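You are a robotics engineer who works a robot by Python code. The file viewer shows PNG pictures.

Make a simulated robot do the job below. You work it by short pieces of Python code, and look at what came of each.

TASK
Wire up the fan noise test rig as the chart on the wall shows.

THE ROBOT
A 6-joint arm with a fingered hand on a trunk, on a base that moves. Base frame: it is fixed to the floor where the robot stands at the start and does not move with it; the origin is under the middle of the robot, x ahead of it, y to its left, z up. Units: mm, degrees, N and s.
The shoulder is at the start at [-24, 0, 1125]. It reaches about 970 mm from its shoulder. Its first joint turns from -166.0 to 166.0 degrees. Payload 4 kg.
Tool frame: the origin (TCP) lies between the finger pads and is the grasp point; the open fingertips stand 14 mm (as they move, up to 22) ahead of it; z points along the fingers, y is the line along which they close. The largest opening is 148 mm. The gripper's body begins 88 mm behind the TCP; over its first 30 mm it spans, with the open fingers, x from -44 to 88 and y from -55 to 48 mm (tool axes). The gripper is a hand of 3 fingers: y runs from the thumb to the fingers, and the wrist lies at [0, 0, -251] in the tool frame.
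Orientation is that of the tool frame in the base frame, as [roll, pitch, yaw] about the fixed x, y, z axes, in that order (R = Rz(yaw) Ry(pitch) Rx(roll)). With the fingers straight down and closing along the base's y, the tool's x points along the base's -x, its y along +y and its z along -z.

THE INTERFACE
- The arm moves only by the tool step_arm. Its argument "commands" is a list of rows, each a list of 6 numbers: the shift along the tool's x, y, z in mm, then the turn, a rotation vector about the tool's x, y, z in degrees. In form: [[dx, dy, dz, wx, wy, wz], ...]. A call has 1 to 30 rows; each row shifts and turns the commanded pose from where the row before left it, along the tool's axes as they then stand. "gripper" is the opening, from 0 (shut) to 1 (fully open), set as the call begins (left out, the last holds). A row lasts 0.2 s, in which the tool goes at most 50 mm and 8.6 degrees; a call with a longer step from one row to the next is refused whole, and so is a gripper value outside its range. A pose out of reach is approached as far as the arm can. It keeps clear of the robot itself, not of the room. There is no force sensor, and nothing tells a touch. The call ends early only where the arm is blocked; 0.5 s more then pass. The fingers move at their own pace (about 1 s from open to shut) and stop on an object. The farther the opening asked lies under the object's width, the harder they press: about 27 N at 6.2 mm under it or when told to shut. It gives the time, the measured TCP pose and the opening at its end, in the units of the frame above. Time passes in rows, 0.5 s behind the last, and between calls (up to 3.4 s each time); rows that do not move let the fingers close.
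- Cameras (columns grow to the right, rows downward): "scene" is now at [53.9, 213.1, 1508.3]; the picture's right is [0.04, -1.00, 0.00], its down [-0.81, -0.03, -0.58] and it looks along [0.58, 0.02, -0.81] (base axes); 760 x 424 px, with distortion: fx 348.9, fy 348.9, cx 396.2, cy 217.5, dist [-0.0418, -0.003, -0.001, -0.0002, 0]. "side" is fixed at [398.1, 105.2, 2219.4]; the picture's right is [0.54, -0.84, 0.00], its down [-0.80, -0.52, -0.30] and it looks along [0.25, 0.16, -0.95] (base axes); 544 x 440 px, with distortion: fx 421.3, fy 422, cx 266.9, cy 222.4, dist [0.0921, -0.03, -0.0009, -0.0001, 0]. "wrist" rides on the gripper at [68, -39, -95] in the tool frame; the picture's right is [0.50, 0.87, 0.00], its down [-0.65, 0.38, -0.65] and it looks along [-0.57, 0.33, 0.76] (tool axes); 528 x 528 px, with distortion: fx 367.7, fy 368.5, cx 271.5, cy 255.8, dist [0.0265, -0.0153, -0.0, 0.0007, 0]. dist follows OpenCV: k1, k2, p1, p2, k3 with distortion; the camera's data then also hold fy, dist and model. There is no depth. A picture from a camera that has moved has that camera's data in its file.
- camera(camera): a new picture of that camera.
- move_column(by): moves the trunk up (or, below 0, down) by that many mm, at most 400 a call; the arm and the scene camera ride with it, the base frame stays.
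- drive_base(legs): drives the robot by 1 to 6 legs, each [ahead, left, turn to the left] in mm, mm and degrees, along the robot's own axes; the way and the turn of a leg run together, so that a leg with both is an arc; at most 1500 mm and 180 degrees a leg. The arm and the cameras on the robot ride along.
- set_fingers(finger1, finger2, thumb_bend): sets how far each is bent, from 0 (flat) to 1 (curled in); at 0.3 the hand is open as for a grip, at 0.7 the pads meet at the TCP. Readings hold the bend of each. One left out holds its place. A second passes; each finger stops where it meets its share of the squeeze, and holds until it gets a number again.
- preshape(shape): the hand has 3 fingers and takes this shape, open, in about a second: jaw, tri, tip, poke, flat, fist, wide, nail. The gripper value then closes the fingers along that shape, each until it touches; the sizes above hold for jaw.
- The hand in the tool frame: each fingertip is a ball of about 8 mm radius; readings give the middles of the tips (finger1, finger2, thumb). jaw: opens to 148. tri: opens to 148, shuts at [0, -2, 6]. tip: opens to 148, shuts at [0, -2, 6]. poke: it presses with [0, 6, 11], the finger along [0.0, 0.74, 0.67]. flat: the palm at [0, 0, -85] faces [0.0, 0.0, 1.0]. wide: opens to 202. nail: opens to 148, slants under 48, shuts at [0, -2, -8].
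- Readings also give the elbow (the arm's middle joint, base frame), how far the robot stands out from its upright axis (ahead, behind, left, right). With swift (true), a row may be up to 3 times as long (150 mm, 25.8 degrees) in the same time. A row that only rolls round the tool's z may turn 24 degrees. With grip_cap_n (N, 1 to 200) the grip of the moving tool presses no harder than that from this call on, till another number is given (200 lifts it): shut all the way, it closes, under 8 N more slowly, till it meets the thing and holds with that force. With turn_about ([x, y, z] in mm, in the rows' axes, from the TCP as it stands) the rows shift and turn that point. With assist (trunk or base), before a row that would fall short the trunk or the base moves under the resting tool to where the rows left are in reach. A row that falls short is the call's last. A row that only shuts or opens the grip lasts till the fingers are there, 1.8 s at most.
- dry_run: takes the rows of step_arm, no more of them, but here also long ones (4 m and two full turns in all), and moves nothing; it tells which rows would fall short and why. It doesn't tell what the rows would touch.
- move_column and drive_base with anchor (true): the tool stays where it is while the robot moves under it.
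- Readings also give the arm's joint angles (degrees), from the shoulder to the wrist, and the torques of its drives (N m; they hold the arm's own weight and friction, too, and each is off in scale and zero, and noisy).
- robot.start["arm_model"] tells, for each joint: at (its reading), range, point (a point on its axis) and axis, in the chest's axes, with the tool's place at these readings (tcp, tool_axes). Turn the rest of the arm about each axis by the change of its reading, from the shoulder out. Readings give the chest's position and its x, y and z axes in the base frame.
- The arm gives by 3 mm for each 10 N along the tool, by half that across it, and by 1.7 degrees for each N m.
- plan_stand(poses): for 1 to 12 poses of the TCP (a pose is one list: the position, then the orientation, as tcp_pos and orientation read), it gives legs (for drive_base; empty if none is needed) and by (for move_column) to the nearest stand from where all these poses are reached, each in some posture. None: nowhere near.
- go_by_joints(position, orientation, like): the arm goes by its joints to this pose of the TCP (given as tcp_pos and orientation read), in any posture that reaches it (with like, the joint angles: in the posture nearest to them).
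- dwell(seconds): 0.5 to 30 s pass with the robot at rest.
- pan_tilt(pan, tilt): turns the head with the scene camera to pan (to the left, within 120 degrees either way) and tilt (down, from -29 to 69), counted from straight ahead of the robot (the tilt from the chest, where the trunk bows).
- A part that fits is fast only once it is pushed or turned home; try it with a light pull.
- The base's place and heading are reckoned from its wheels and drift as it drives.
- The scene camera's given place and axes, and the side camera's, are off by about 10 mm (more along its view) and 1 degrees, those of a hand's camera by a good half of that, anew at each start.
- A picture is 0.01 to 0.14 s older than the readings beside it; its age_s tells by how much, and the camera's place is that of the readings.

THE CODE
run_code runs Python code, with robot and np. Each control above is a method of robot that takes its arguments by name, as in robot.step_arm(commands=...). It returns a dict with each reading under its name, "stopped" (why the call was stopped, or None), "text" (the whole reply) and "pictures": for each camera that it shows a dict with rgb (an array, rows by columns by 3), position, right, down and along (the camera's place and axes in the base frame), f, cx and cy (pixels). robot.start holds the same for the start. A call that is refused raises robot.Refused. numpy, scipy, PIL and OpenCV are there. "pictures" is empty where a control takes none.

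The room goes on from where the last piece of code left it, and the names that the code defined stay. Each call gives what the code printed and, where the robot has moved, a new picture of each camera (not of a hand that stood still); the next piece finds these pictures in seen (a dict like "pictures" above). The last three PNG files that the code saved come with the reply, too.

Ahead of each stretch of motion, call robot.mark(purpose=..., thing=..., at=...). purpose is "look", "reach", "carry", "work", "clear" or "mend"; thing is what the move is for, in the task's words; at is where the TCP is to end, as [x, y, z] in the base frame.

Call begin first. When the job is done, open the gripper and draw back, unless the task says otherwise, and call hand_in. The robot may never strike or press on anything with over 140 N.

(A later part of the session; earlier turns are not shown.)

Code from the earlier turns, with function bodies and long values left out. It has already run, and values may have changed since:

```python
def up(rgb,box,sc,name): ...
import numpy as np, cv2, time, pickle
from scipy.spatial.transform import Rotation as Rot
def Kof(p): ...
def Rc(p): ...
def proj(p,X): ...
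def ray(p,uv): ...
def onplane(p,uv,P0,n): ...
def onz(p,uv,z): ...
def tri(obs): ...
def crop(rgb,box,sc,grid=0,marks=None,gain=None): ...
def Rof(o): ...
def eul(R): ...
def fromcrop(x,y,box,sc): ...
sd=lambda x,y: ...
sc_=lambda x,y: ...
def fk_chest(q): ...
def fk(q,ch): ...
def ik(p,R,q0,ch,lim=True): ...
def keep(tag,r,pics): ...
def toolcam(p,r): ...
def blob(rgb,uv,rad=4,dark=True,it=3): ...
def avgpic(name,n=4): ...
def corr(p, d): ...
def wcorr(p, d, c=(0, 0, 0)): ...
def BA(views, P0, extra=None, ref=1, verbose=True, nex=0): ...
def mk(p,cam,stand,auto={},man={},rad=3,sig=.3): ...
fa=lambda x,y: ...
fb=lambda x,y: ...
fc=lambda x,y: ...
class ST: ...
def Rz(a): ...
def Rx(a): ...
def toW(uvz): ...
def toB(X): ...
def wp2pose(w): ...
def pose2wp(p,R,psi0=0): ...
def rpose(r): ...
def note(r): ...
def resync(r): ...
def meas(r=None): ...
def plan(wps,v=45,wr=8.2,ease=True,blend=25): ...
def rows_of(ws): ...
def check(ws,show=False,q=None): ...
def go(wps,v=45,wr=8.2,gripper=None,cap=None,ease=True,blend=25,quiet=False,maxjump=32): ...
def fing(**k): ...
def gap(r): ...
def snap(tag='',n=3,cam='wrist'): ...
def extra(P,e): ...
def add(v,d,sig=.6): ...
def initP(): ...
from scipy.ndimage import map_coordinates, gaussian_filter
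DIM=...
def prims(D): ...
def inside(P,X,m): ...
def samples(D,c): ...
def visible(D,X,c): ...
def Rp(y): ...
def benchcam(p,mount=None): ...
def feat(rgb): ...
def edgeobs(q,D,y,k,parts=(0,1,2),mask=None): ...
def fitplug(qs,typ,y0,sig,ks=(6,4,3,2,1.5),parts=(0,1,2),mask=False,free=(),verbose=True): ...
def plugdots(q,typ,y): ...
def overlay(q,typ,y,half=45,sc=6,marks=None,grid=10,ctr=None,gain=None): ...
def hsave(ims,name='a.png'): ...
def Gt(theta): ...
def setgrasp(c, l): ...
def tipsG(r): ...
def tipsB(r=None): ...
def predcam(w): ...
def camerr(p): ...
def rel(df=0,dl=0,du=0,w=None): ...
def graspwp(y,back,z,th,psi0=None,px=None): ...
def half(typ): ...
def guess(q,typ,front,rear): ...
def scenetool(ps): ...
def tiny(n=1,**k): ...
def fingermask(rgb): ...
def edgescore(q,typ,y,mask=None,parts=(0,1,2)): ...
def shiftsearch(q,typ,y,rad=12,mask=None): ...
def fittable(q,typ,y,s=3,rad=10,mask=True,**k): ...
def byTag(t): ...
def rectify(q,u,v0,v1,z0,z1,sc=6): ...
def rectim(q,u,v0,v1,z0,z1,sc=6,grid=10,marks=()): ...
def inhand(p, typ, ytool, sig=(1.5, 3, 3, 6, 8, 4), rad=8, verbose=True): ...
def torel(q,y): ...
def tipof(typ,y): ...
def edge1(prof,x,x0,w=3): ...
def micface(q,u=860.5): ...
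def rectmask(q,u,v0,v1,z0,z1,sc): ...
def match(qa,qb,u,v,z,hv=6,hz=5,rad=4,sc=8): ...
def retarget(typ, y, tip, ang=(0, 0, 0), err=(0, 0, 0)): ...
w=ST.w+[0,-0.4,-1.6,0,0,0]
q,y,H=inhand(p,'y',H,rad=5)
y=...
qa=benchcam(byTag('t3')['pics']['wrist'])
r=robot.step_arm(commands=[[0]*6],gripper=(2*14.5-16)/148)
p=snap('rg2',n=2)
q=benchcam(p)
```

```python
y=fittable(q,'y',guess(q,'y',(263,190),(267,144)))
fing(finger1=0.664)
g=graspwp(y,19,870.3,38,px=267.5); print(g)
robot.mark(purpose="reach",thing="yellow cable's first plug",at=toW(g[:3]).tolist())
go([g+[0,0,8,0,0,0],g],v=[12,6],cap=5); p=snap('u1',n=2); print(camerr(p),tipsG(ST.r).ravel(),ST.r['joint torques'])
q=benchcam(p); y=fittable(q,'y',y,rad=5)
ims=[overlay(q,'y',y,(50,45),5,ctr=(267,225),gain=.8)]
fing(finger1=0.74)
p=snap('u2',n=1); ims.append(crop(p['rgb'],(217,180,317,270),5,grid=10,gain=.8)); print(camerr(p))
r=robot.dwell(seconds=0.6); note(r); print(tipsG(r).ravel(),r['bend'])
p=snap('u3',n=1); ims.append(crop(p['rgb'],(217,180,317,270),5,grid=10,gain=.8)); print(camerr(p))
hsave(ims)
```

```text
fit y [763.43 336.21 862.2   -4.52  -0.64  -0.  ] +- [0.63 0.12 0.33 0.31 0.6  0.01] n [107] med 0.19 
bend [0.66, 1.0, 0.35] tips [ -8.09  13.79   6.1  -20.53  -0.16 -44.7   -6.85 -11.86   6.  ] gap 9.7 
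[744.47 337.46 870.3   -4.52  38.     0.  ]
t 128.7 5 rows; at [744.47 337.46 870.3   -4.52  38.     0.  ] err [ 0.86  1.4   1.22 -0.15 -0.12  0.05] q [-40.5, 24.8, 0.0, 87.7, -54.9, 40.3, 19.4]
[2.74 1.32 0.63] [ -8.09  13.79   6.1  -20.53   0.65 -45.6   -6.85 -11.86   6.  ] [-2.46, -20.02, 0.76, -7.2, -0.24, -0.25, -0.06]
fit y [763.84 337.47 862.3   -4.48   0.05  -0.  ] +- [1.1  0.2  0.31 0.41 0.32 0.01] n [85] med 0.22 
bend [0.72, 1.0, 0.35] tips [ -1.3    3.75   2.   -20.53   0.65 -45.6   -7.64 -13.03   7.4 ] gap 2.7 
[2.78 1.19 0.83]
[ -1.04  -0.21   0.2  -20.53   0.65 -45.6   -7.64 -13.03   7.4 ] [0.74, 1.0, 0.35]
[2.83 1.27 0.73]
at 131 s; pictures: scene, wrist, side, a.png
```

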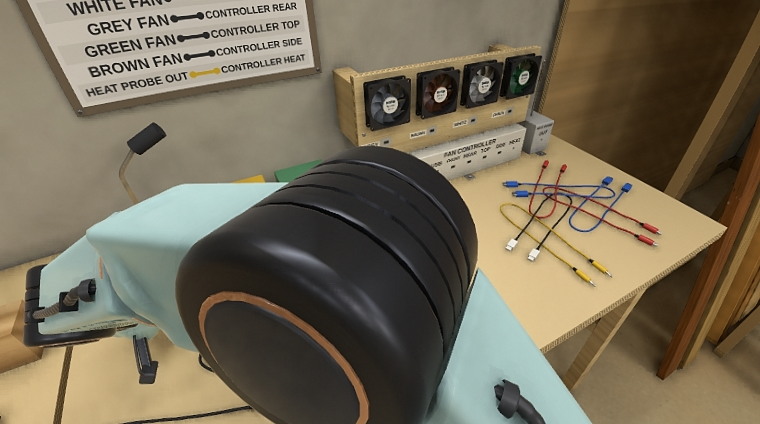

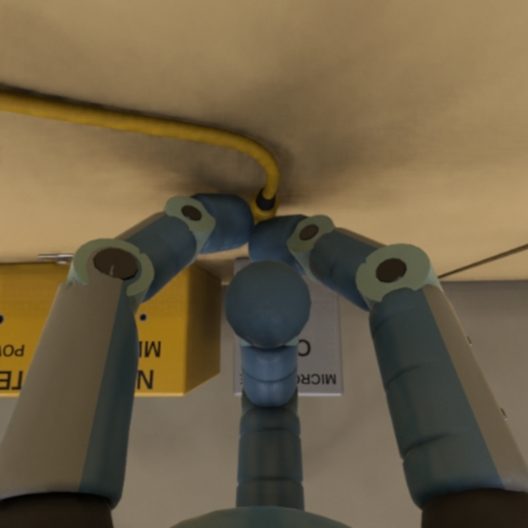

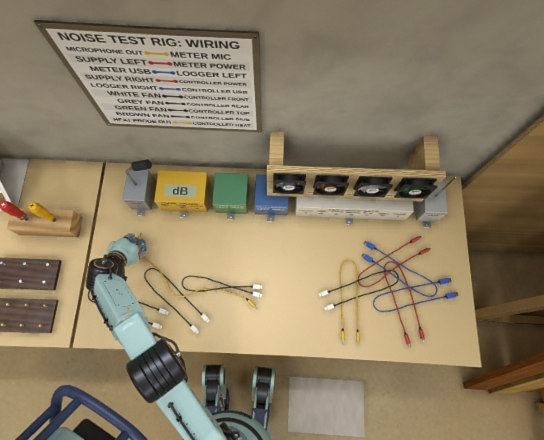

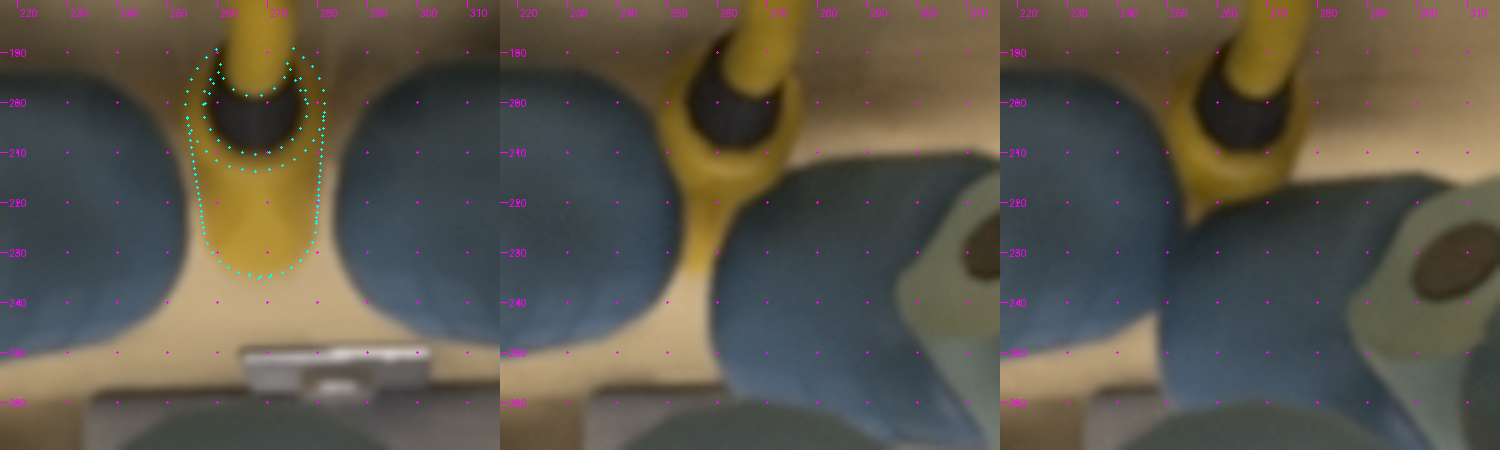

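```python
robot.mark(purpose="mend",thing="yellow cable's first plug",at=toW(rel(0,0,14)[:3]).tolist())
go([rel(0,0,14)],v=10,cap=200,quiet=True)
fing(finger1=0.668,thumb_bend=0.63)
setgrasp([-6.8,0,1.8],[0,23.5,8.3]); print(ST.w)
go([[744,337.5,884,-4.5,40]],v=12); T=tipsG(ST.r); print(T.ravel(),gap(ST.r))
p=snap('v1',n=2); q=benchcam(p); y=fittable(q,'y',y,rad=14)
hsave([overlay(q,'y',y,(80,65),6,ctr=(267,215),gain=.8)])
```

```text
bend [0.66, 1.0, 0.64] tips [ -8.37  12.11   5.3  -20.53   0.65 -45.6   -6.88 -12.31  -1.1 ] gap 9.3 
[742.17 337.64 887.58 -16.79  39.64 -15.21]
t 134.1 4 rows; at [744.  337.5 884.   -4.5  40.    0. ] err [2.14 0.18 0.93 0.01 0.05 0.29] q [-32.8, 17.7, 0.0, 99.8, -51.3, 12.0, 12.6]
[ -8.37  12.11   5.3  -20.53   0.65 -45.6   -6.88 -12.31  -1.1 ] 9.285766747322494
fit y [770.59 333.9  862.33  -9.89  -0.11   0.  ] +- [1.32 0.56 0.42 1.08 0.46 0.01] n [65] med 0.38
at 134 s; pictures: scene, wrist, side, a.png
```

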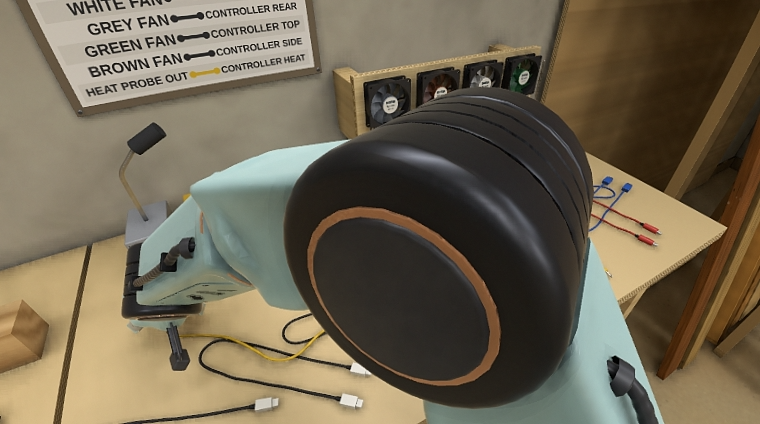

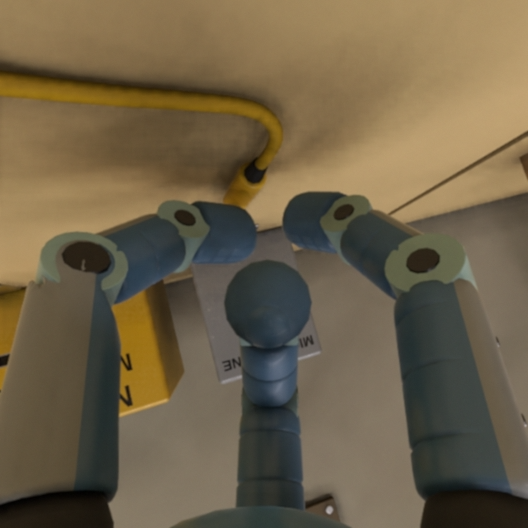

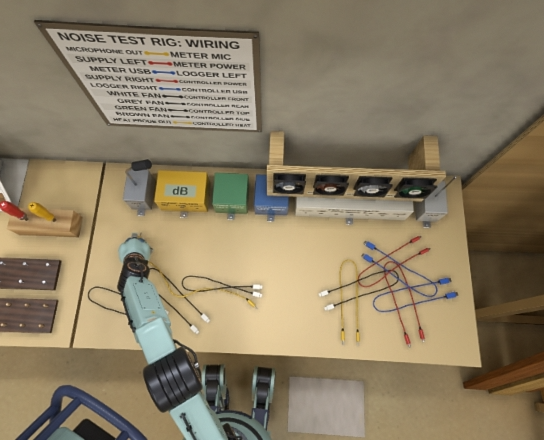

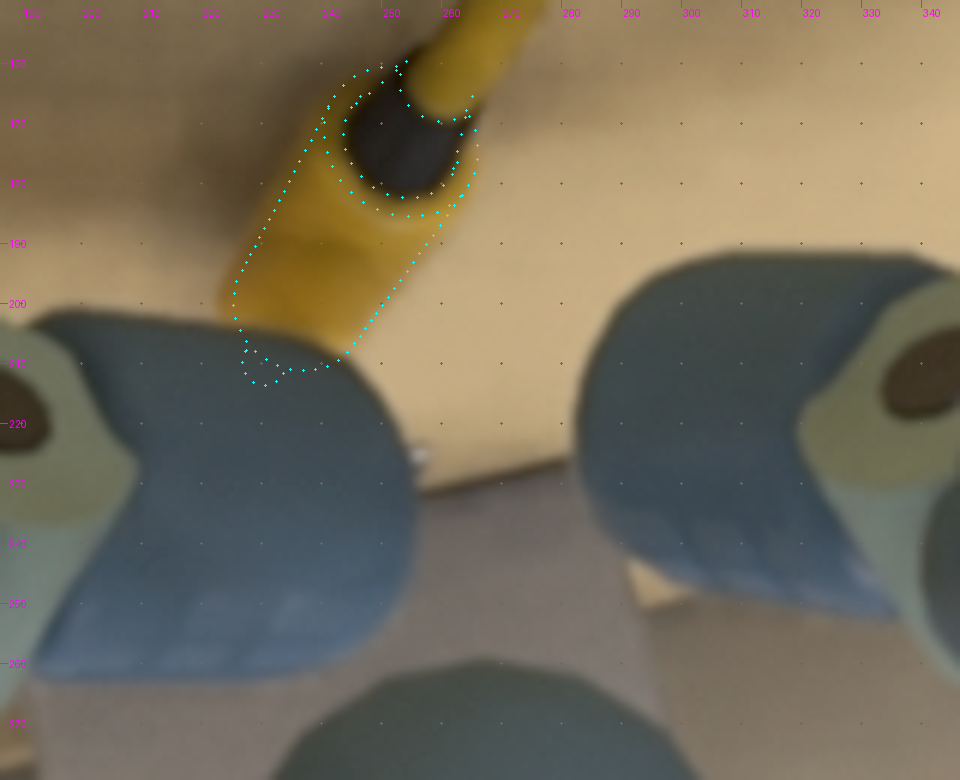

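```python
y=fittable(q,'y',guess(q,'y',(233,201),(252,173)),rad=0)
setgrasp([-7.2,0,2],[-0.7,24,6.8])
g=graspwp(y,19,869.3,40,px=269); print(g)
robot.mark(purpose="reach",thing="yellow cable's first plug",at=toW(g[:3]).tolist())
go([g+[0,0,9,0,0,0],g],v=[12,6],cap=5); p=snap('v2',n=2); print(camerr(p),tipsG(ST.r).ravel(),ST.r['joint torques'])
q=benchcam(p); y=fittable(q,'y',y,rad=6)
hsave([overlay(q,'y',y,(70,45),6,ctr=(267,225),gain=.8)])
```

```text
fit y [766.09 332.3  863.98 -11.52  -0.     0.  ] +- [2.31 0.41 0.82 0.65 0.38 0.01] n [81] med 0.29 
[747.16 334.58 869.3  -11.52  40.     0.  ]
t 135.5 5 rows; at [747.16 334.58 869.3  -11.52  40.     0.  ] err [ 0.23  0.11  2.3  -0.18  0.61  0.08] q [-36.3, 20.5, 0.0, 97.7, -67.2, 22.7, 36.8]
[1.29 0.72 1.41] [ -8.37  12.11   5.3  -20.53   0.65 -45.6   -6.88 -12.31  -1.1 ] [-1.62, -17.77, 0.86, -6.95, 0.09, -0.16, -0.06]
fit y [764.32 332.56 862.23 -11.54   0.14  -0.  ] +- [1.37 0.37 0.28 0.75 0.4  0.01] n [74] med 0.16
at 135 s; pictures: scene, wrist, side, a.png
```

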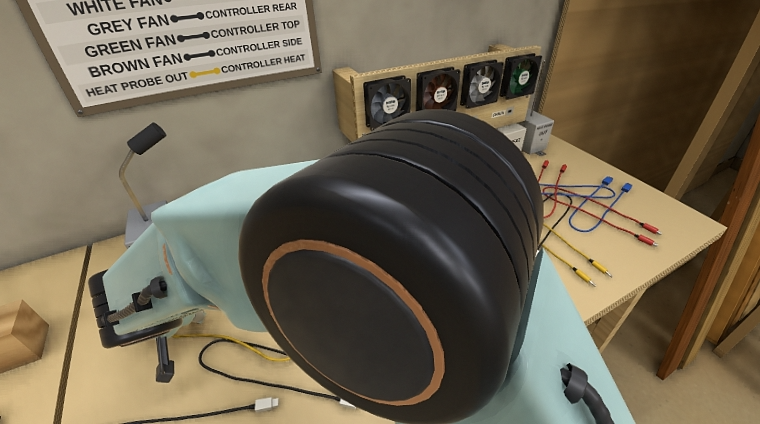

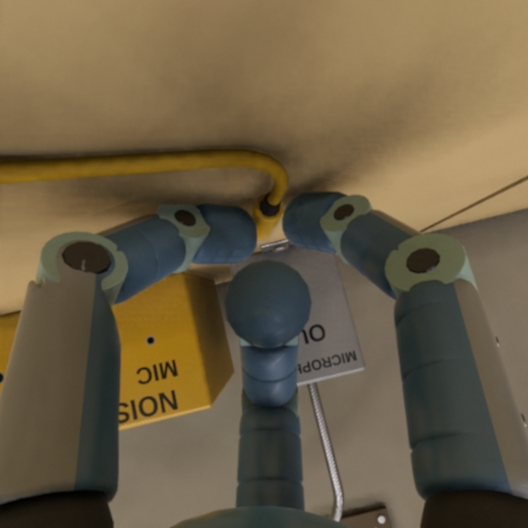

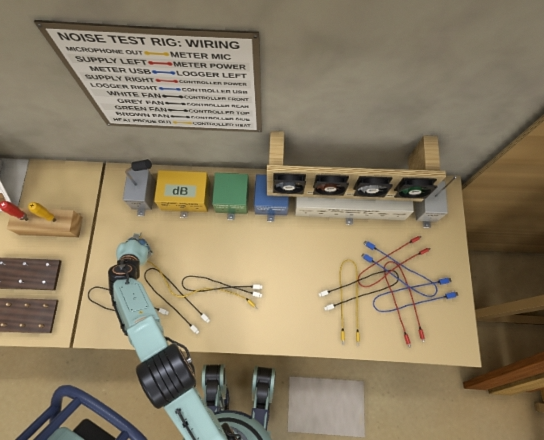

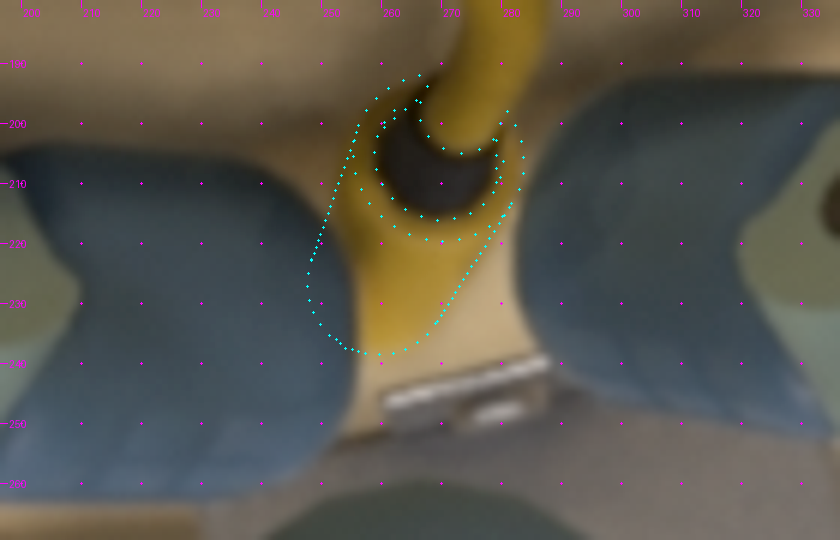

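```python
robot.mark(purpose="mend",thing="yellow cable's first plug",at=toW(rel(0,0,14)[:3]).tolist())
go([rel(0,0,24)],v=15,cap=200,quiet=True)
setgrasp([-7,0,5.8],[0,1,0])
g=graspwp(y,19,869.3,38,px=267); print(g)
go([g+[0,0,14,0,0,0]],v=15,gripper=(2*15-16)/148); print(tipsG(ST.r).ravel())
fing(finger2=1.0)
robot.mark(purpose="reach",thing="yellow cable's first plug",at=toW(g[:3]).tolist())
go([g+[0,0,6,0,0,0]],v=4); p=snap('w1',n=2); print(camerr(p),tipsG(ST.r).ravel(),ST.r['joint torques'])
q=benchcam(p); y=fittable(q,'y',y,rad=8)
hsave([overlay(q,'y',y,(70,45),6,ctr=(267,215),gain=.8)])
```

```text
[745.69 336.3  869.3  -11.54  38.     0.  ]
t 138.1 4 rows; at [745.69 336.3  883.3  -11.54  38.     0.  ] err [ 0.01  0.83  1.43 -0.08 -0.17 -0.02] q [-42.0, 26.0, 0.0, 83.7, -53.6, 47.4, 23.2]
[ -8.78  -4.4   -1.5    0.44  -9.84  -2.1  -17.2  -29.79   4.4 ]
bend [0.66, 0.92, 0.62] tips [ -8.22  12.37   6.2  -22.11   0.3  -29.3  -11.86 -20.75   5.8 ] gap 17.3 
t 140.7 4 rows; at [745.69 336.3  875.3  -11.54  38.     0.  ] err [ 2.36  0.05  0.72  0.08 -0.02  0.18] q [-41.7, 26.6, 0.0, 84.1, -54.3, 46.4, 24.2]
[ 2.24 -0.38  1.23] [ -8.22  12.37   6.2  -20.08   0.62 -44.5  -11.86 -20.75   5.8 ] [-2.59, -20.38, 0.92, -7.32, -0.39, -0.18, -0.03]
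fit y [764.71 331.45 862.59 -11.58   0.03  -0.  ] +- [1.61 0.39 0.56 0.39 0.33 0.01] n [99] med 0.22
at 141 s; pictures: scene, wrist, side, a.png
```

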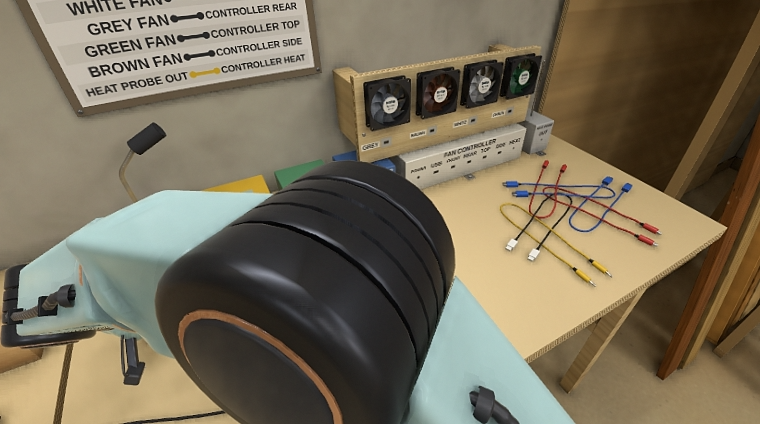

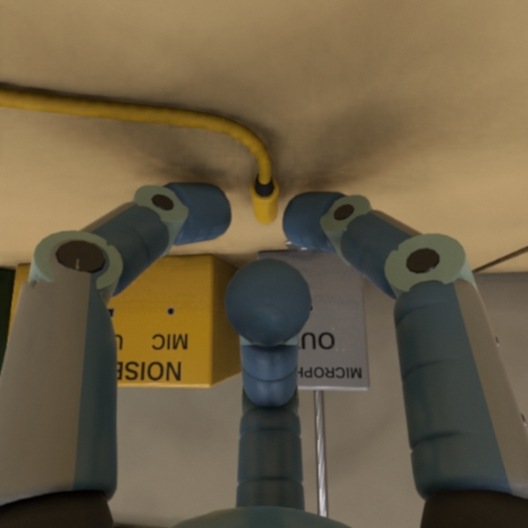

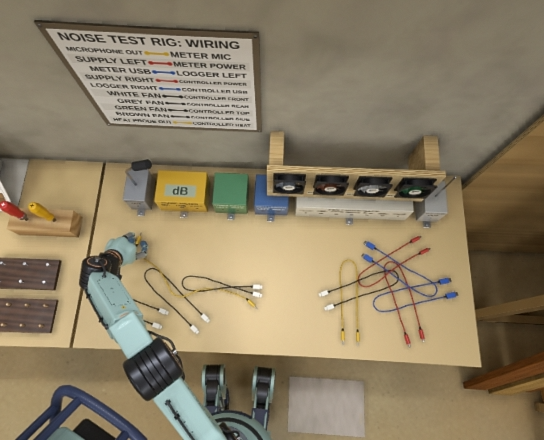

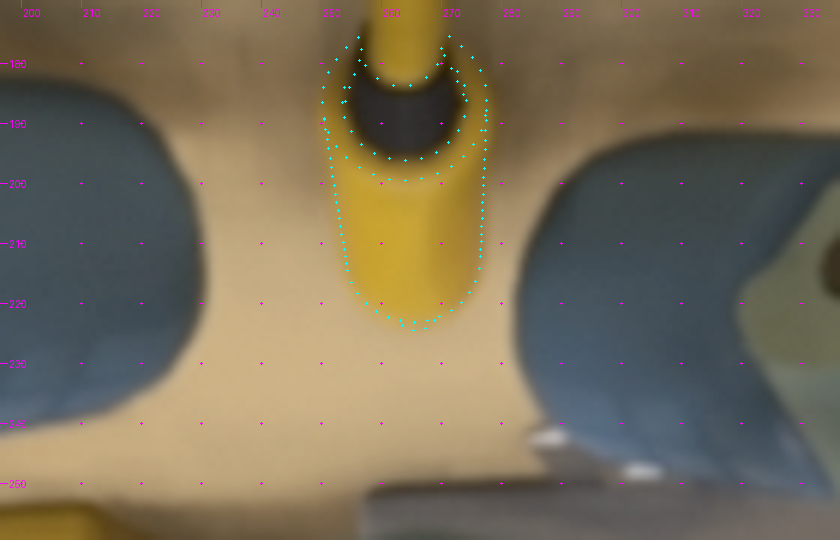

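```python
def grip(rr,**k):
    r=robot.step_arm(commands=[[0]*6],gripper=(2*rr-16)/148,**k); note(r); print('t',r['time'],tipsG(r).ravel()); return r
robot.mark(purpose="mend",thing="yellow cable's first plug",at=toW(ST.w[:3]).tolist())
grip(22); grip(15.5)
fing(finger2=1.0)
g=graspwp(y,19,869.0,38,px=267); g[:2]+=-camerr(p)[:2]*[0,1]; print(g)
robot.mark(purpose="reach",thing="yellow cable's first plug",at=toW(g[:3]).tolist())
go([g],v=3,cap=5 if ST.r['bend'][1]>.97 else None); p=snap('w2',n=2); print(camerr(p),tipsG(ST.r).ravel(),ST.r['joint torques'])
q=benchcam(p); y=fittable(q,'y',y,rad=8)
hsave([overlay(q,'y',y,(70,45),6,ctr=(267,215),gain=.8)])
```

```text
t 142.8 [ -8.63  13.65   3.8   17.07  -1.43   3.5   -9.78 -18.95   5.3 ]
t 143.9 [ -6.15  11.75   4.6   12.48  -0.39   4.8   -7.27 -12.2    5.3 ]
bend [0.66, 0.92, 0.66] tips [ -6.79  13.04   5.3  -21.43  -0.33 -28.1   -8.65 -14.18   5.9 ] gap 11.3 
[746.08 335.6  869.   -11.58  38.     0.  ]
t 146.4 4 rows; at [746.08 335.6  869.   -11.58  38.     0.  ] err [1.56 0.99 2.82 0.11 0.15 0.06] q [-41.6, 26.9, 0.0, 84.5, -55.2, 46.0, 25.0]
[ 1.62 -0.31  1.53] [ -6.79  13.04   5.3  -20.13   0.54 -45.    -8.65 -14.18   5.9 ] [-2.25, -19.75, 0.9, -7.14, -0.32, -0.32, 0.02]
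fit y [763.86 331.4  862.31 -11.71   0.02   0.  ] +- [1.13 0.3  0.32 0.42 0.32 0.01] n [100] med 0.26
at 146 s; pictures: scene, wrist, side, a.png
```

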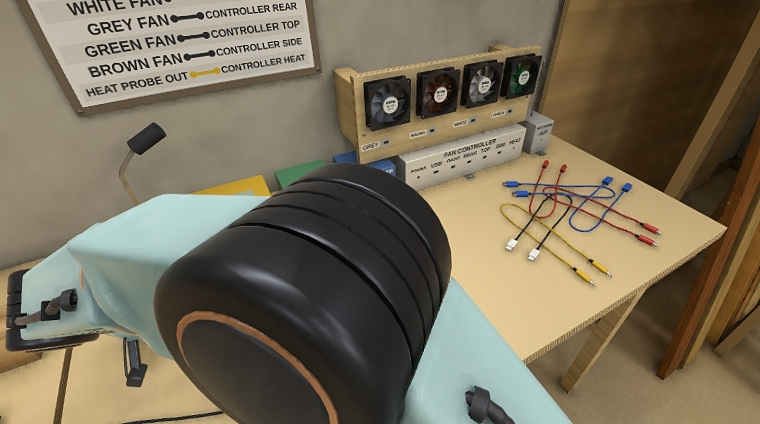

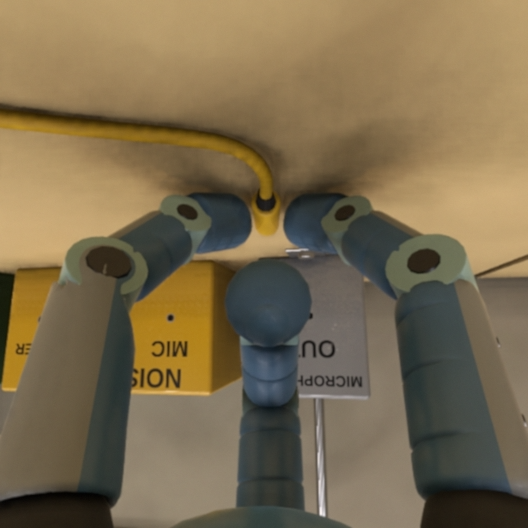

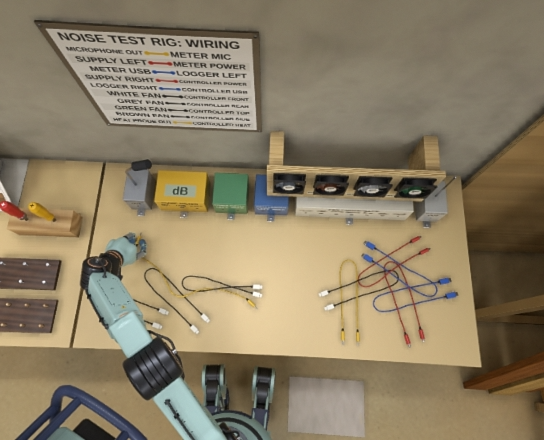

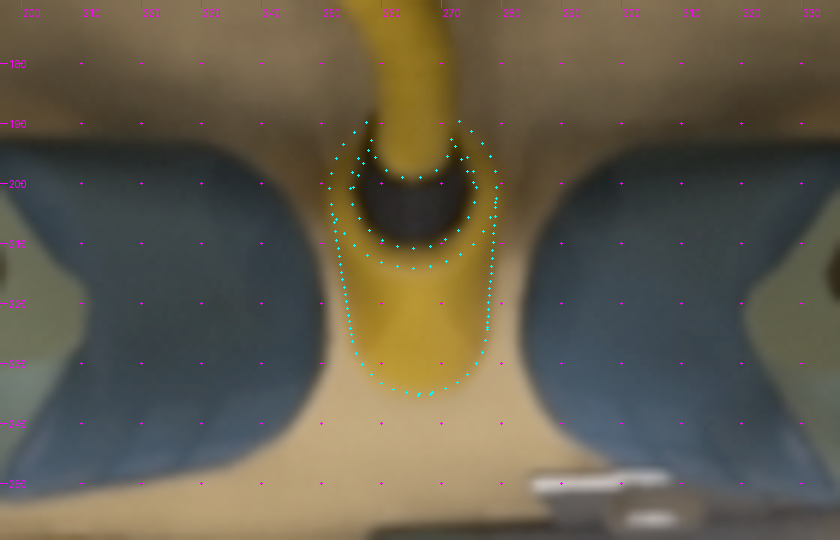

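```python
go([rel(0,-0.5,0.9)],v=5,cap=5,quiet=True); ims=[]
def pic(tag,box=(217,180,317,270),sc=4.5):
    p=snap(tag,n=1); ims.append(crop(p['rgb'],box,sc,grid=10,gain=.8)); return p
pic('x0')
fing(finger1=0.78,thumb_bend=0.76); pic('x1')
if gap(ST.r)>8.3:
    fing(finger1=0.78,thumb_bend=0.76)
else:
    r=robot.dwell(seconds=0.5); note(r); print(tipsG(r).ravel())
p=pic('x2'); hsave(ims)
```

```text
bend [0.71, 1.0, 0.69] tips [ -2.13   8.51   3.   -20.13   0.54 -45.    -5.95  -8.11   4.8 ] gap 1.1 
[ -2.13   8.51   3.   -20.13   0.54 -45.    -5.95  -8.11   4.8 ]
at 148 s; pictures: scene, wrist, side, a.png
```

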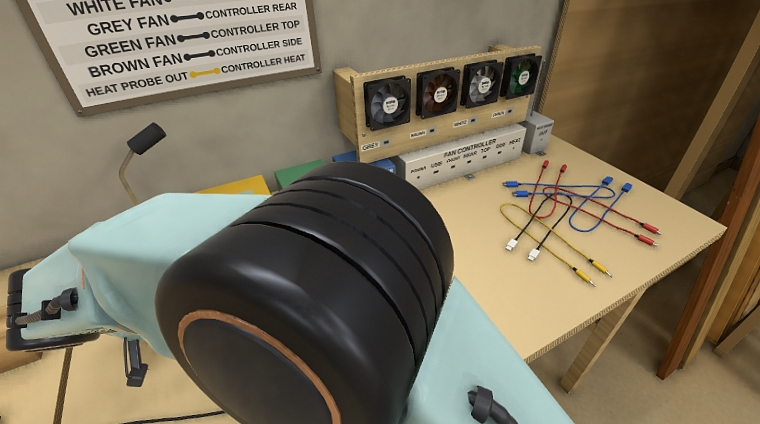

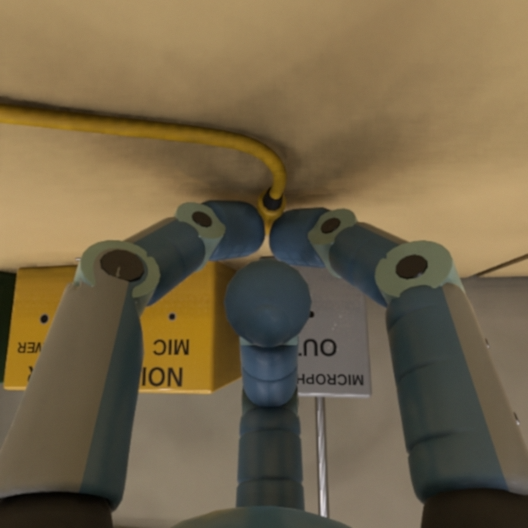

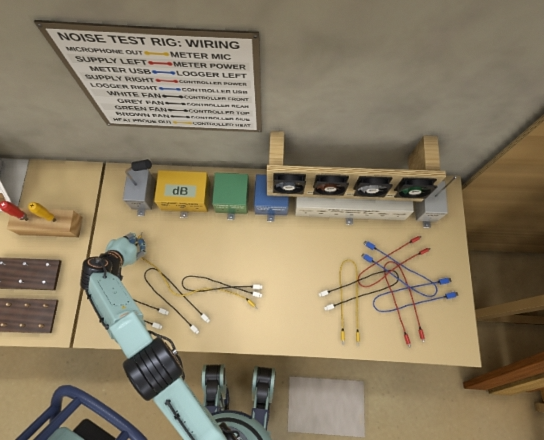

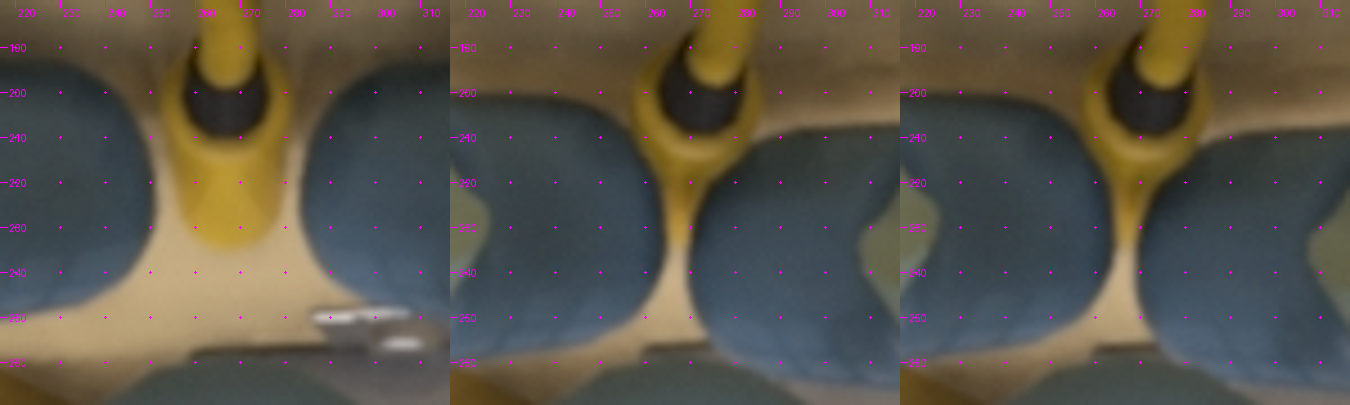

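```python
robot.mark(purpose="mend",thing="yellow cable's first plug",at=toW(rel(-6,0,32)[:3]).tolist())
go([rel(-6,0,32)],v=20,cap=200,quiet=True)
r=robot.preshape(shape='nail'); note(r)
grip(17)
fing(finger2=1.0)
setgrasp([-6.5,0,-7],[0,1,0]); print(ST.w)
go([[745,336,884,-12,38]],v=10)
p=snap('y1',n=2); print(camerr(p),tipsG(ST.r).ravel())
q=benchcam(p); y=fittable(q,'y',y,rad=14)
hsave([overlay(q,'y',y,(70,55),6,ctr=(267,215),gain=.8)])
```

```text
t 153.6 [ -7.02  12.25  -8.5   12.85   0.66  -9.2   -8.4  -14.55  -9.2 ]
bend [0.7, 0.97, 0.58] tips [ -8.27  15.28  -7.9  -17.2    0.   -41.6   -8.19 -14.79  -7.7 ] gap 14.1 
[732.77 337.81 912.29 -11.58  38.     0.  ]
t 156.2 5 rows; at [745. 336. 884. -12.  38.   0.] err [ 2.27  0.    1.4  -0.12  0.1  -0.  ] q [-41.3, 27.2, 0.0, 83.2, -54.3, 46.7, 24.0]
[ 1.91 -0.87  0.43] [ -8.27  15.28  -7.9  -20.54  -0.38 -46.    -8.19 -14.79  -7.7 ]
fit y [765.35 330.66 862.26 -13.5    0.09   0.  ] +- [1.09 0.31 0.31 0.48 0.39 0.01] n [68] med 0.34
at 156 s; pictures: scene, wrist, side, a.png
```

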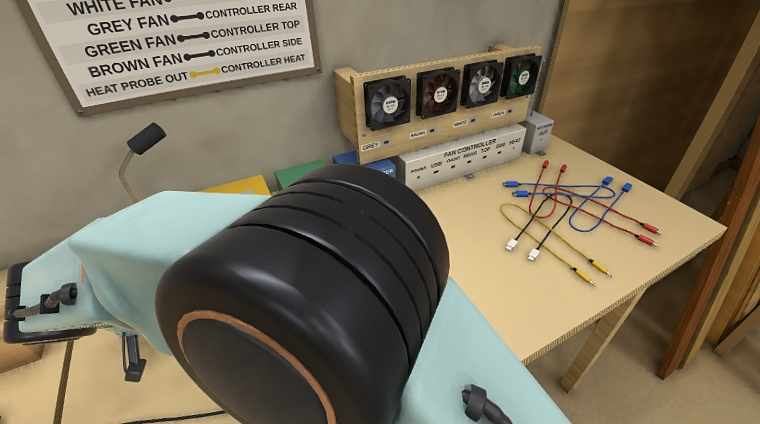

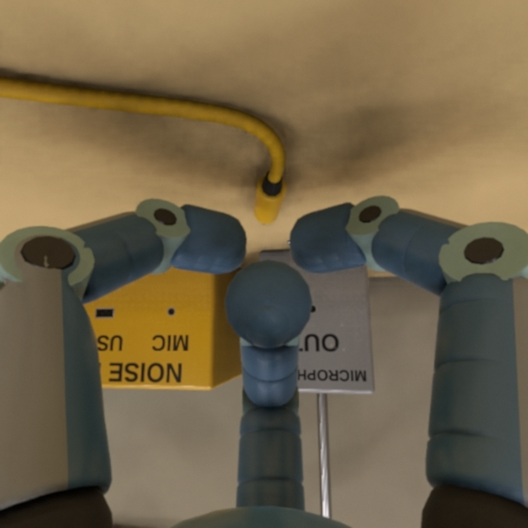

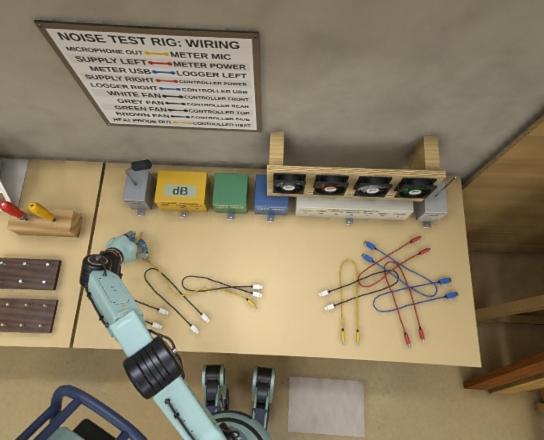

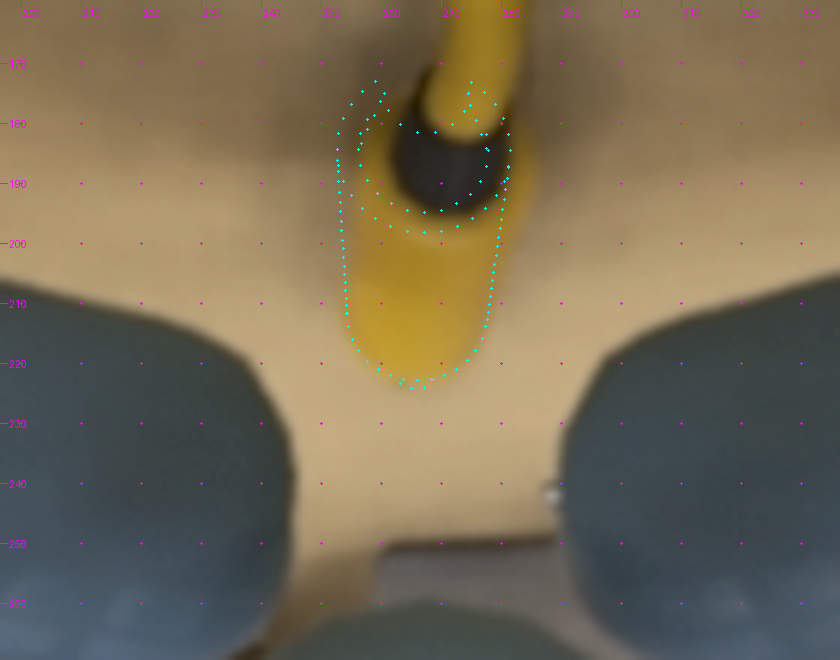

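```python
libf3=r'''
def gradimg(q,mask):
    if 'lab' not in q: q['lab']=feat(q['rgb'])
    L=gaussian_filter(q['lab'],(.7,.7,0)); gy,gx=np.gradient(L,axis=(0,1))
    if mask is not None: gx=gx*~mask[...,None];gy=gy*~mask[...,None]
    return gx,gy
def search(q,typ,y,rad,mask,yaws=(0,),pits=(0,),table=True):
    gx,gy=gradimg(q,mask); d=np.mgrid[-rad:rad+1,-rad:rad+1].reshape(2,-1).T; H,W_=gx.shape[:2]; best=(-1,None); L=DIM[typ]['L']
    for a in yaws:
      for b in pits:
        y2=y+[0,0,0,a,b,0]; y2[:3]+=(Rp(y2)-Rp(y))[:,0]*L*.7
        uv,n,w=edgescore(q,typ,y2); P=np.round(uv[None]+d[:,None]).astype(int); xx=np.clip(P[...,0],0,W_-1);yy=np.clip(P[...,1],0,H-1)
        g=np.linalg.norm(gx[yy,xx]*n[None,:,0,None]+gy[yy,xx]*n[None,:,1,None],axis=2); sc=(np.minimum(g,5)*w).sum(1)/w.sum()
        if sc.max()>best[0]:
            c=proj(q,y2[:3]-Rp(y2)[:,0]*L/2)[0]; uv2=[c,c+d[sc.argmax()]]
            X=onz(q,uv2,y2[2]) if table else onplane(q,uv2,y2[:3]-Rp(y2)[:,0]*L/2,q['along'])
            y2[:3]+=X[1]-X[0]; best=(sc.max(),y2)
    return best[1]
def fittable(q,typ,y,s=3,rad=10,mask=True,yaws=(-9,-6,-3,0,3,6,9),**k):
    y=np.array(y,float);y[2]=ST.zt+half(typ);y[4:]=0
    if rad: y=search(q,typ,y,rad,fingermask(q['rgb']) if mask else None,yaws)
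    return fitplug(q,typ,y,[s,s,.35,6,.4,.01 if DIM[typ]['kind']=='r' else 1],mask=mask,ks=(2.5,2.5,2,1.5),**k)
'''
open('libf3.py','w').write(libf3); exec(libf3)
y=fittable(q,'y',y); ims=[overlay(q,'y',y,45,4,gain=.8)]
g=graspwp(y,18.5,869.5,38,px=268.5); g[1]+=0.6; print(g)
robot.mark(purpose="reach",thing="yellow cable's first plug",at=toW(g[:3]).tolist())
go([g+[0,0,7,0,0,0],g],v=[10,6],cap=8,quiet=True); p=pic('y2',(222,195,312,285),4); print(camerr(p))
fing(finger1=0.8,thumb_bend=0.75); p=pic('y3',(222,195,312,285),4)
if gap(ST.r)>8.3:
    go([rel(0,0,0.9)],v=5,quiet=True); fing(finger1=0.8,thumb_bend=0.75); p=pic('y4',(222,195,312,285),4)
hsave(ims)
```

```text
fit y [765.75 330.38 862.22 -16.81  -0.05  -0.  ] +- [0.95 0.27 0.29 0.35 0.33 0.01] n [101] med 0.15 
[747.88 335.8  869.5  -16.81  38.     0.  ]
[3.09 1.05 1.03]
bend [0.7, 1.0, 0.67] tips [ -6.4   13.51  -4.2  -20.54  -0.38 -46.    -4.04  -7.6   -0.6 ] gap 5.5
at 159 s; pictures: scene, wrist, side, a.png
```

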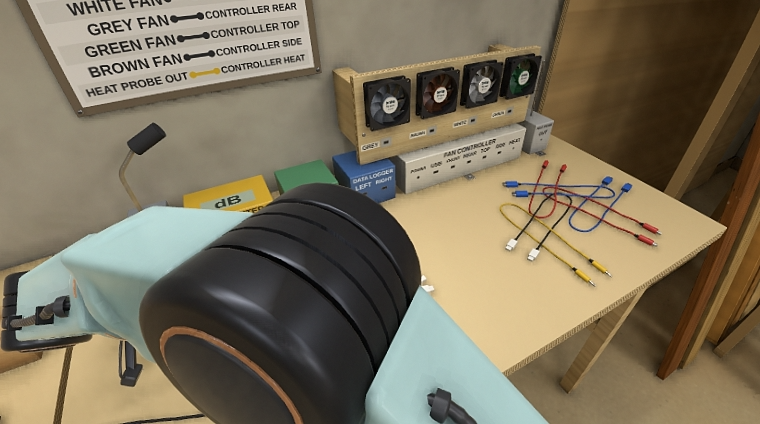

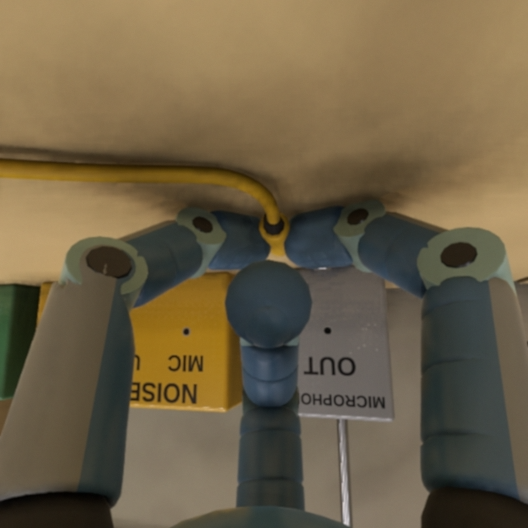

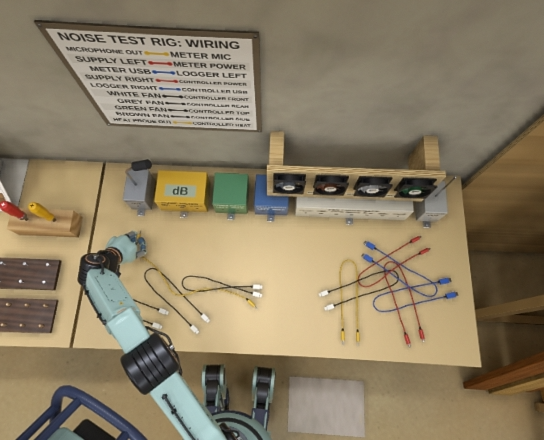

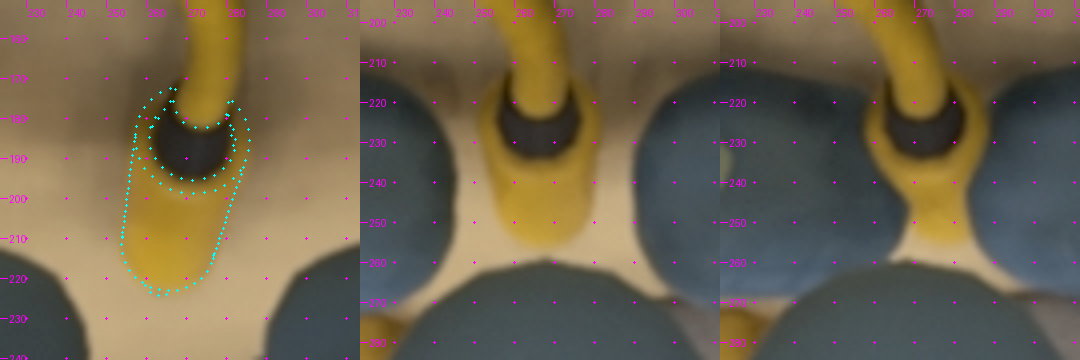

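```python
pS=snap('y5',n=3); qS=benchcam(pS); b=blob(pS['rgb'],(327,331),6); b2=blob(pS['rgb'],(186,331),6); print(onplane(qS,[b,b2],[861.5,0,0],[1,0,0]))
robot.mark(purpose="carry",thing="yellow plug to MICROPHONE OUT",at=toW([800,339,902]).tolist())
ims=[]; go([rel(0,0,12)],v=8,quiet=True); p=pic('y6',(222,185,322,285),4.5); print(tipsG(ST.r).ravel(),gap(ST.r))
if gap(ST.r)>3.5:
    go([[795,339,902,-2,33]],v=18); p=snap('y7',n=3); ims.append(crop(p['rgb'],(222,185,322,285),4.5,grid=10,gain=.8)); print(tipsG(ST.r).ravel())
hsave(ims)
```

```text
[[861.5  338.48 897.43]
 [861.5  242.88 897.5 ]]
[ -6.93  14.39  -3.8  -20.54  -0.38 -46.    -2.76  -4.99  -2.4 ] 3.8730973932097434
t 161.1 5 rows; at [795. 339. 902.  -2.  33.   0.] err [ 0.95 -0.03  0.8  -0.08  0.19 -0.01] q [-35.9, 31.3, 0.0, 69.4, -36.5, 46.0, -5.0]
[ -7.4   13.97  -3.3  -20.54  -0.38 -46.    -2.76  -4.99  -2.4 ]
at 161 s; pictures: scene, wrist, side, a.png
```

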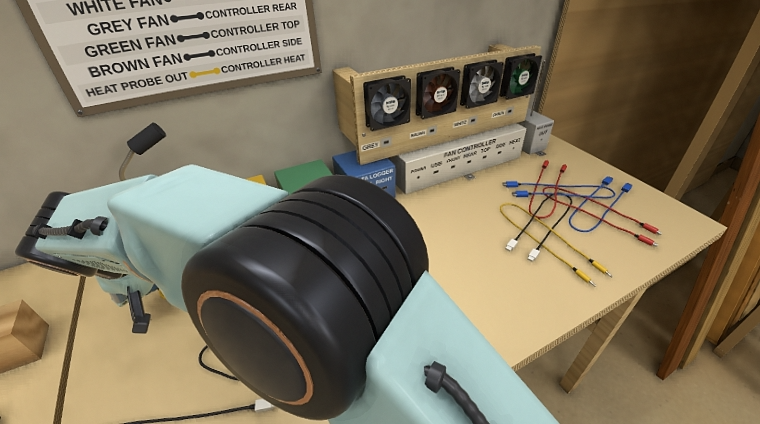

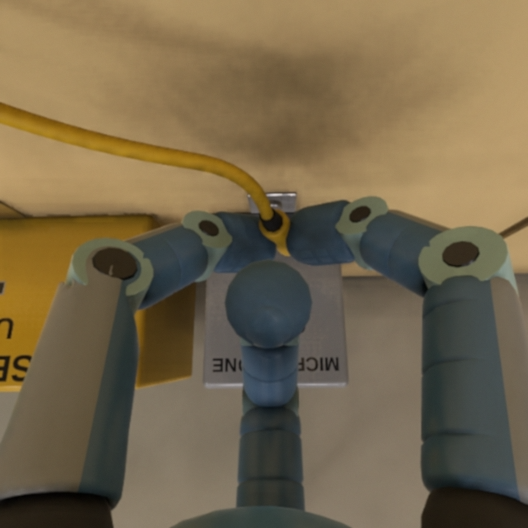

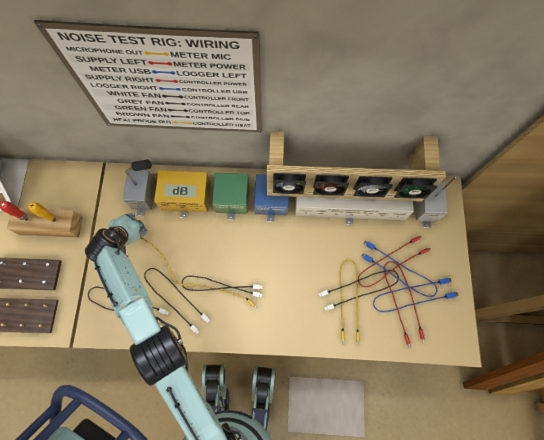

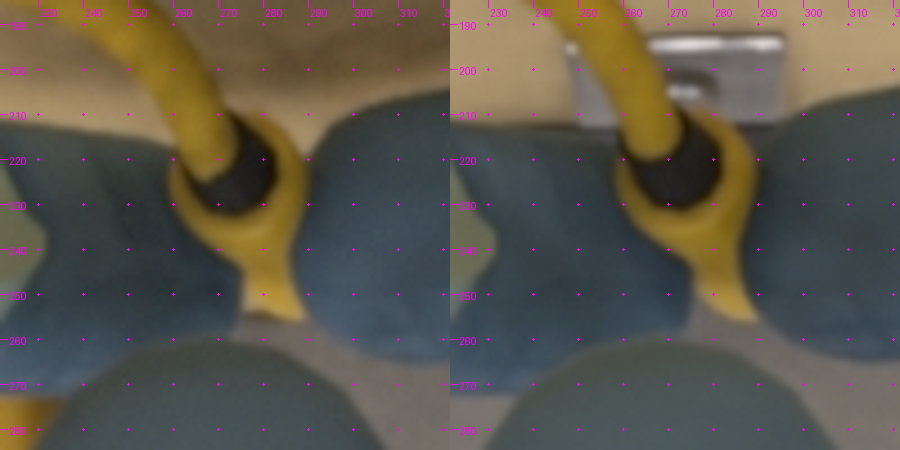

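```python
libh2=r'''
def inhand(p,typ,H,sig=(1.5,3,3,6,8,4),rad=4,yaws=(0,),pits=(0,),verbose=True,q=None):
    q=q or benchcam(p); Rq=Rc(q); R=Rq@H[0]; t=q['position']+Rq@H[1]
    e=Rot.from_matrix(R).as_euler('ZYX',degrees=True); y0=np.r_[t,e[0],-e[1],e[2]]; sig=np.array(sig,float)
    if DIM[typ]['kind']=='r': y0[5]=0; sig[5]=.01
    if rad: y0=search(q,typ,y0,rad,fingermask(q['rgb']),yaws,pits,table=False)
    y=fitplug(q,typ,y0,sig,mask=True,ks=(2.5,2.5,2,1.5),verbose=verbose)
    return q,y,torel(q,y)
'''
open('libh2.py','w').write(libh2); exec(libh2)
q0=benchcam(byTag('y2')['pics']['wrist']); y0=fittable(q0,'y',y,rad=6); H0=torel(q0,y0)
q,y,H=inhand(p,'y',H0,rad=14,yaws=range(0,22,2),pits=range(-6,10,2)); print(tipof('y',y))
m=fingermask(p['rgb'])
hsave([overlay(q,'y',y,(35,40),9,gain=.7,ctr=(275,232)),crop((m*255).astype(np.uint8),(240,192,310,272),4)])
```

```text
fit y [766.1  331.91 862.22 -16.75   0.16   0.  ] +- [1.2  0.4  0.26 0.37 0.42 0.01] n [98] med 0.16 
fit y [805.48 342.13 888.72   2.58 -10.95   0.  ] +- [2.51 0.33 0.87 0.79 0.85 0.01] n [67] med 0.35 
[817.91 342.69 886.31]
at 161 s; pictures: a.png
```

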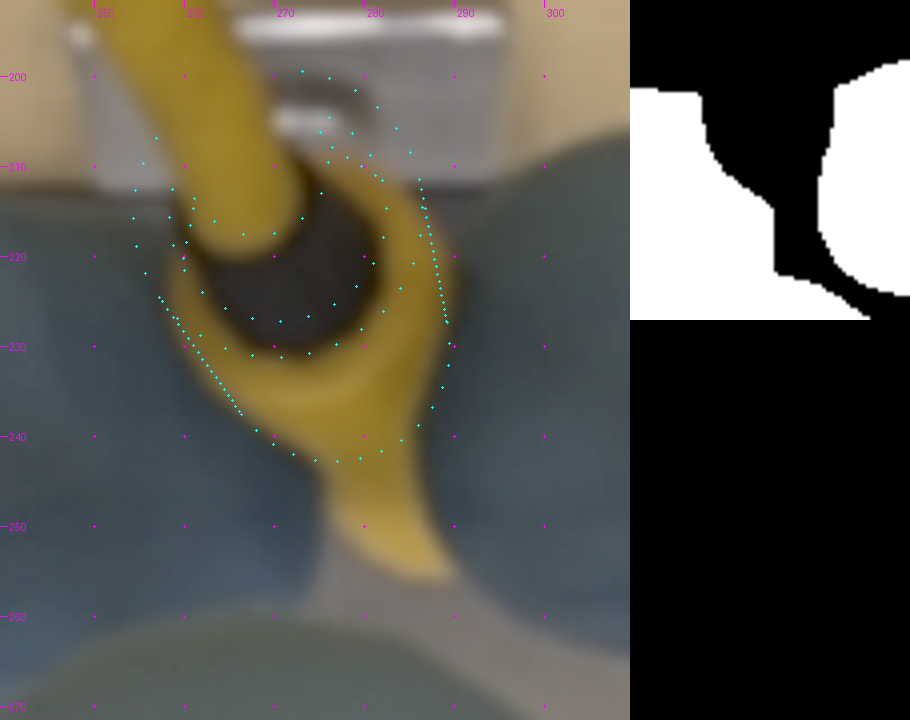

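```python
libh3=r'''
def fingermask(rgb,dil=7):
    f=cv2.GaussianBlur(rgb.astype(np.float32),(0,0),.8); sm=f.sum(2)+1; b=f[...,2]/sm; g=f[...,1]/sm; r_=f[...,0]/sm
    m=(g>r_+.002)&(b<.50)&(sm>70)
    m=cv2.morphologyEx(m.astype(np.uint8),cv2.MORPH_OPEN,cv2.getStructuringElement(cv2.MORPH_ELLIPSE,(9,9)))
    n,lab,st,_=cv2.connectedComponentsWithStats(m); m=np.isin(lab,[i for i in range(1,n) if st[i,4]>1500]).astype(np.uint8)
    return cv2.dilate(m,cv2.getStructuringElement(cv2.MORPH_ELLIPSE,(dil,dil)))>0
def reardepth(typ,H): return (H[1]-H[0][:,0]*DIM[typ]['L'])[2]
def manual(q,typ,rear,front,depth,roll=0):
    d=ray(q,[rear,front]); A=q['position']+d[0]*depth/(d[0]@q['along']); w=A-q['position']; L=DIM[typ]['L']
    b=d[1]@w; t=b+np.sqrt(b*b-w@w+L*L); F=q['position']+d[1]*t; e=(F-A)/L
    return np.r_[F,np.degrees(np.arctan2(e[1],e[0])),np.degrees(np.arcsin(e[2])),roll]
'''
open('libh3.py','w').write(libh3); exec(libh3)
print(reardepth('y',H0))
y0=manual(q,'y',(274,222.5),(287.5,243.7),reardepth('y',H0)); print(y0)
y=fitplug(q,'y',y0,[1.5,1,1,3,3,.01],mask=True,ks=(1.5,1.5,1.2)); H=torel(q,y); print(tipof('y',y),reardepth('y',H))
hsave([overlay(q,'y',y,(35,40),9,gain=.7,ctr=(275,232))])
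```

```text
112.13911640266356
[812.65 346.02 891.68   8.77  -4.02   0.  ]
fit y [812.7  346.04 891.61   8.72  -4.7   -0.  ] +- [1.31 0.6  0.48 1.22 0.96 0.01] n [29] med 0.23 
[825.19 347.96 890.57] 112.13468979096166
at 161 s; pictures: a.png
```

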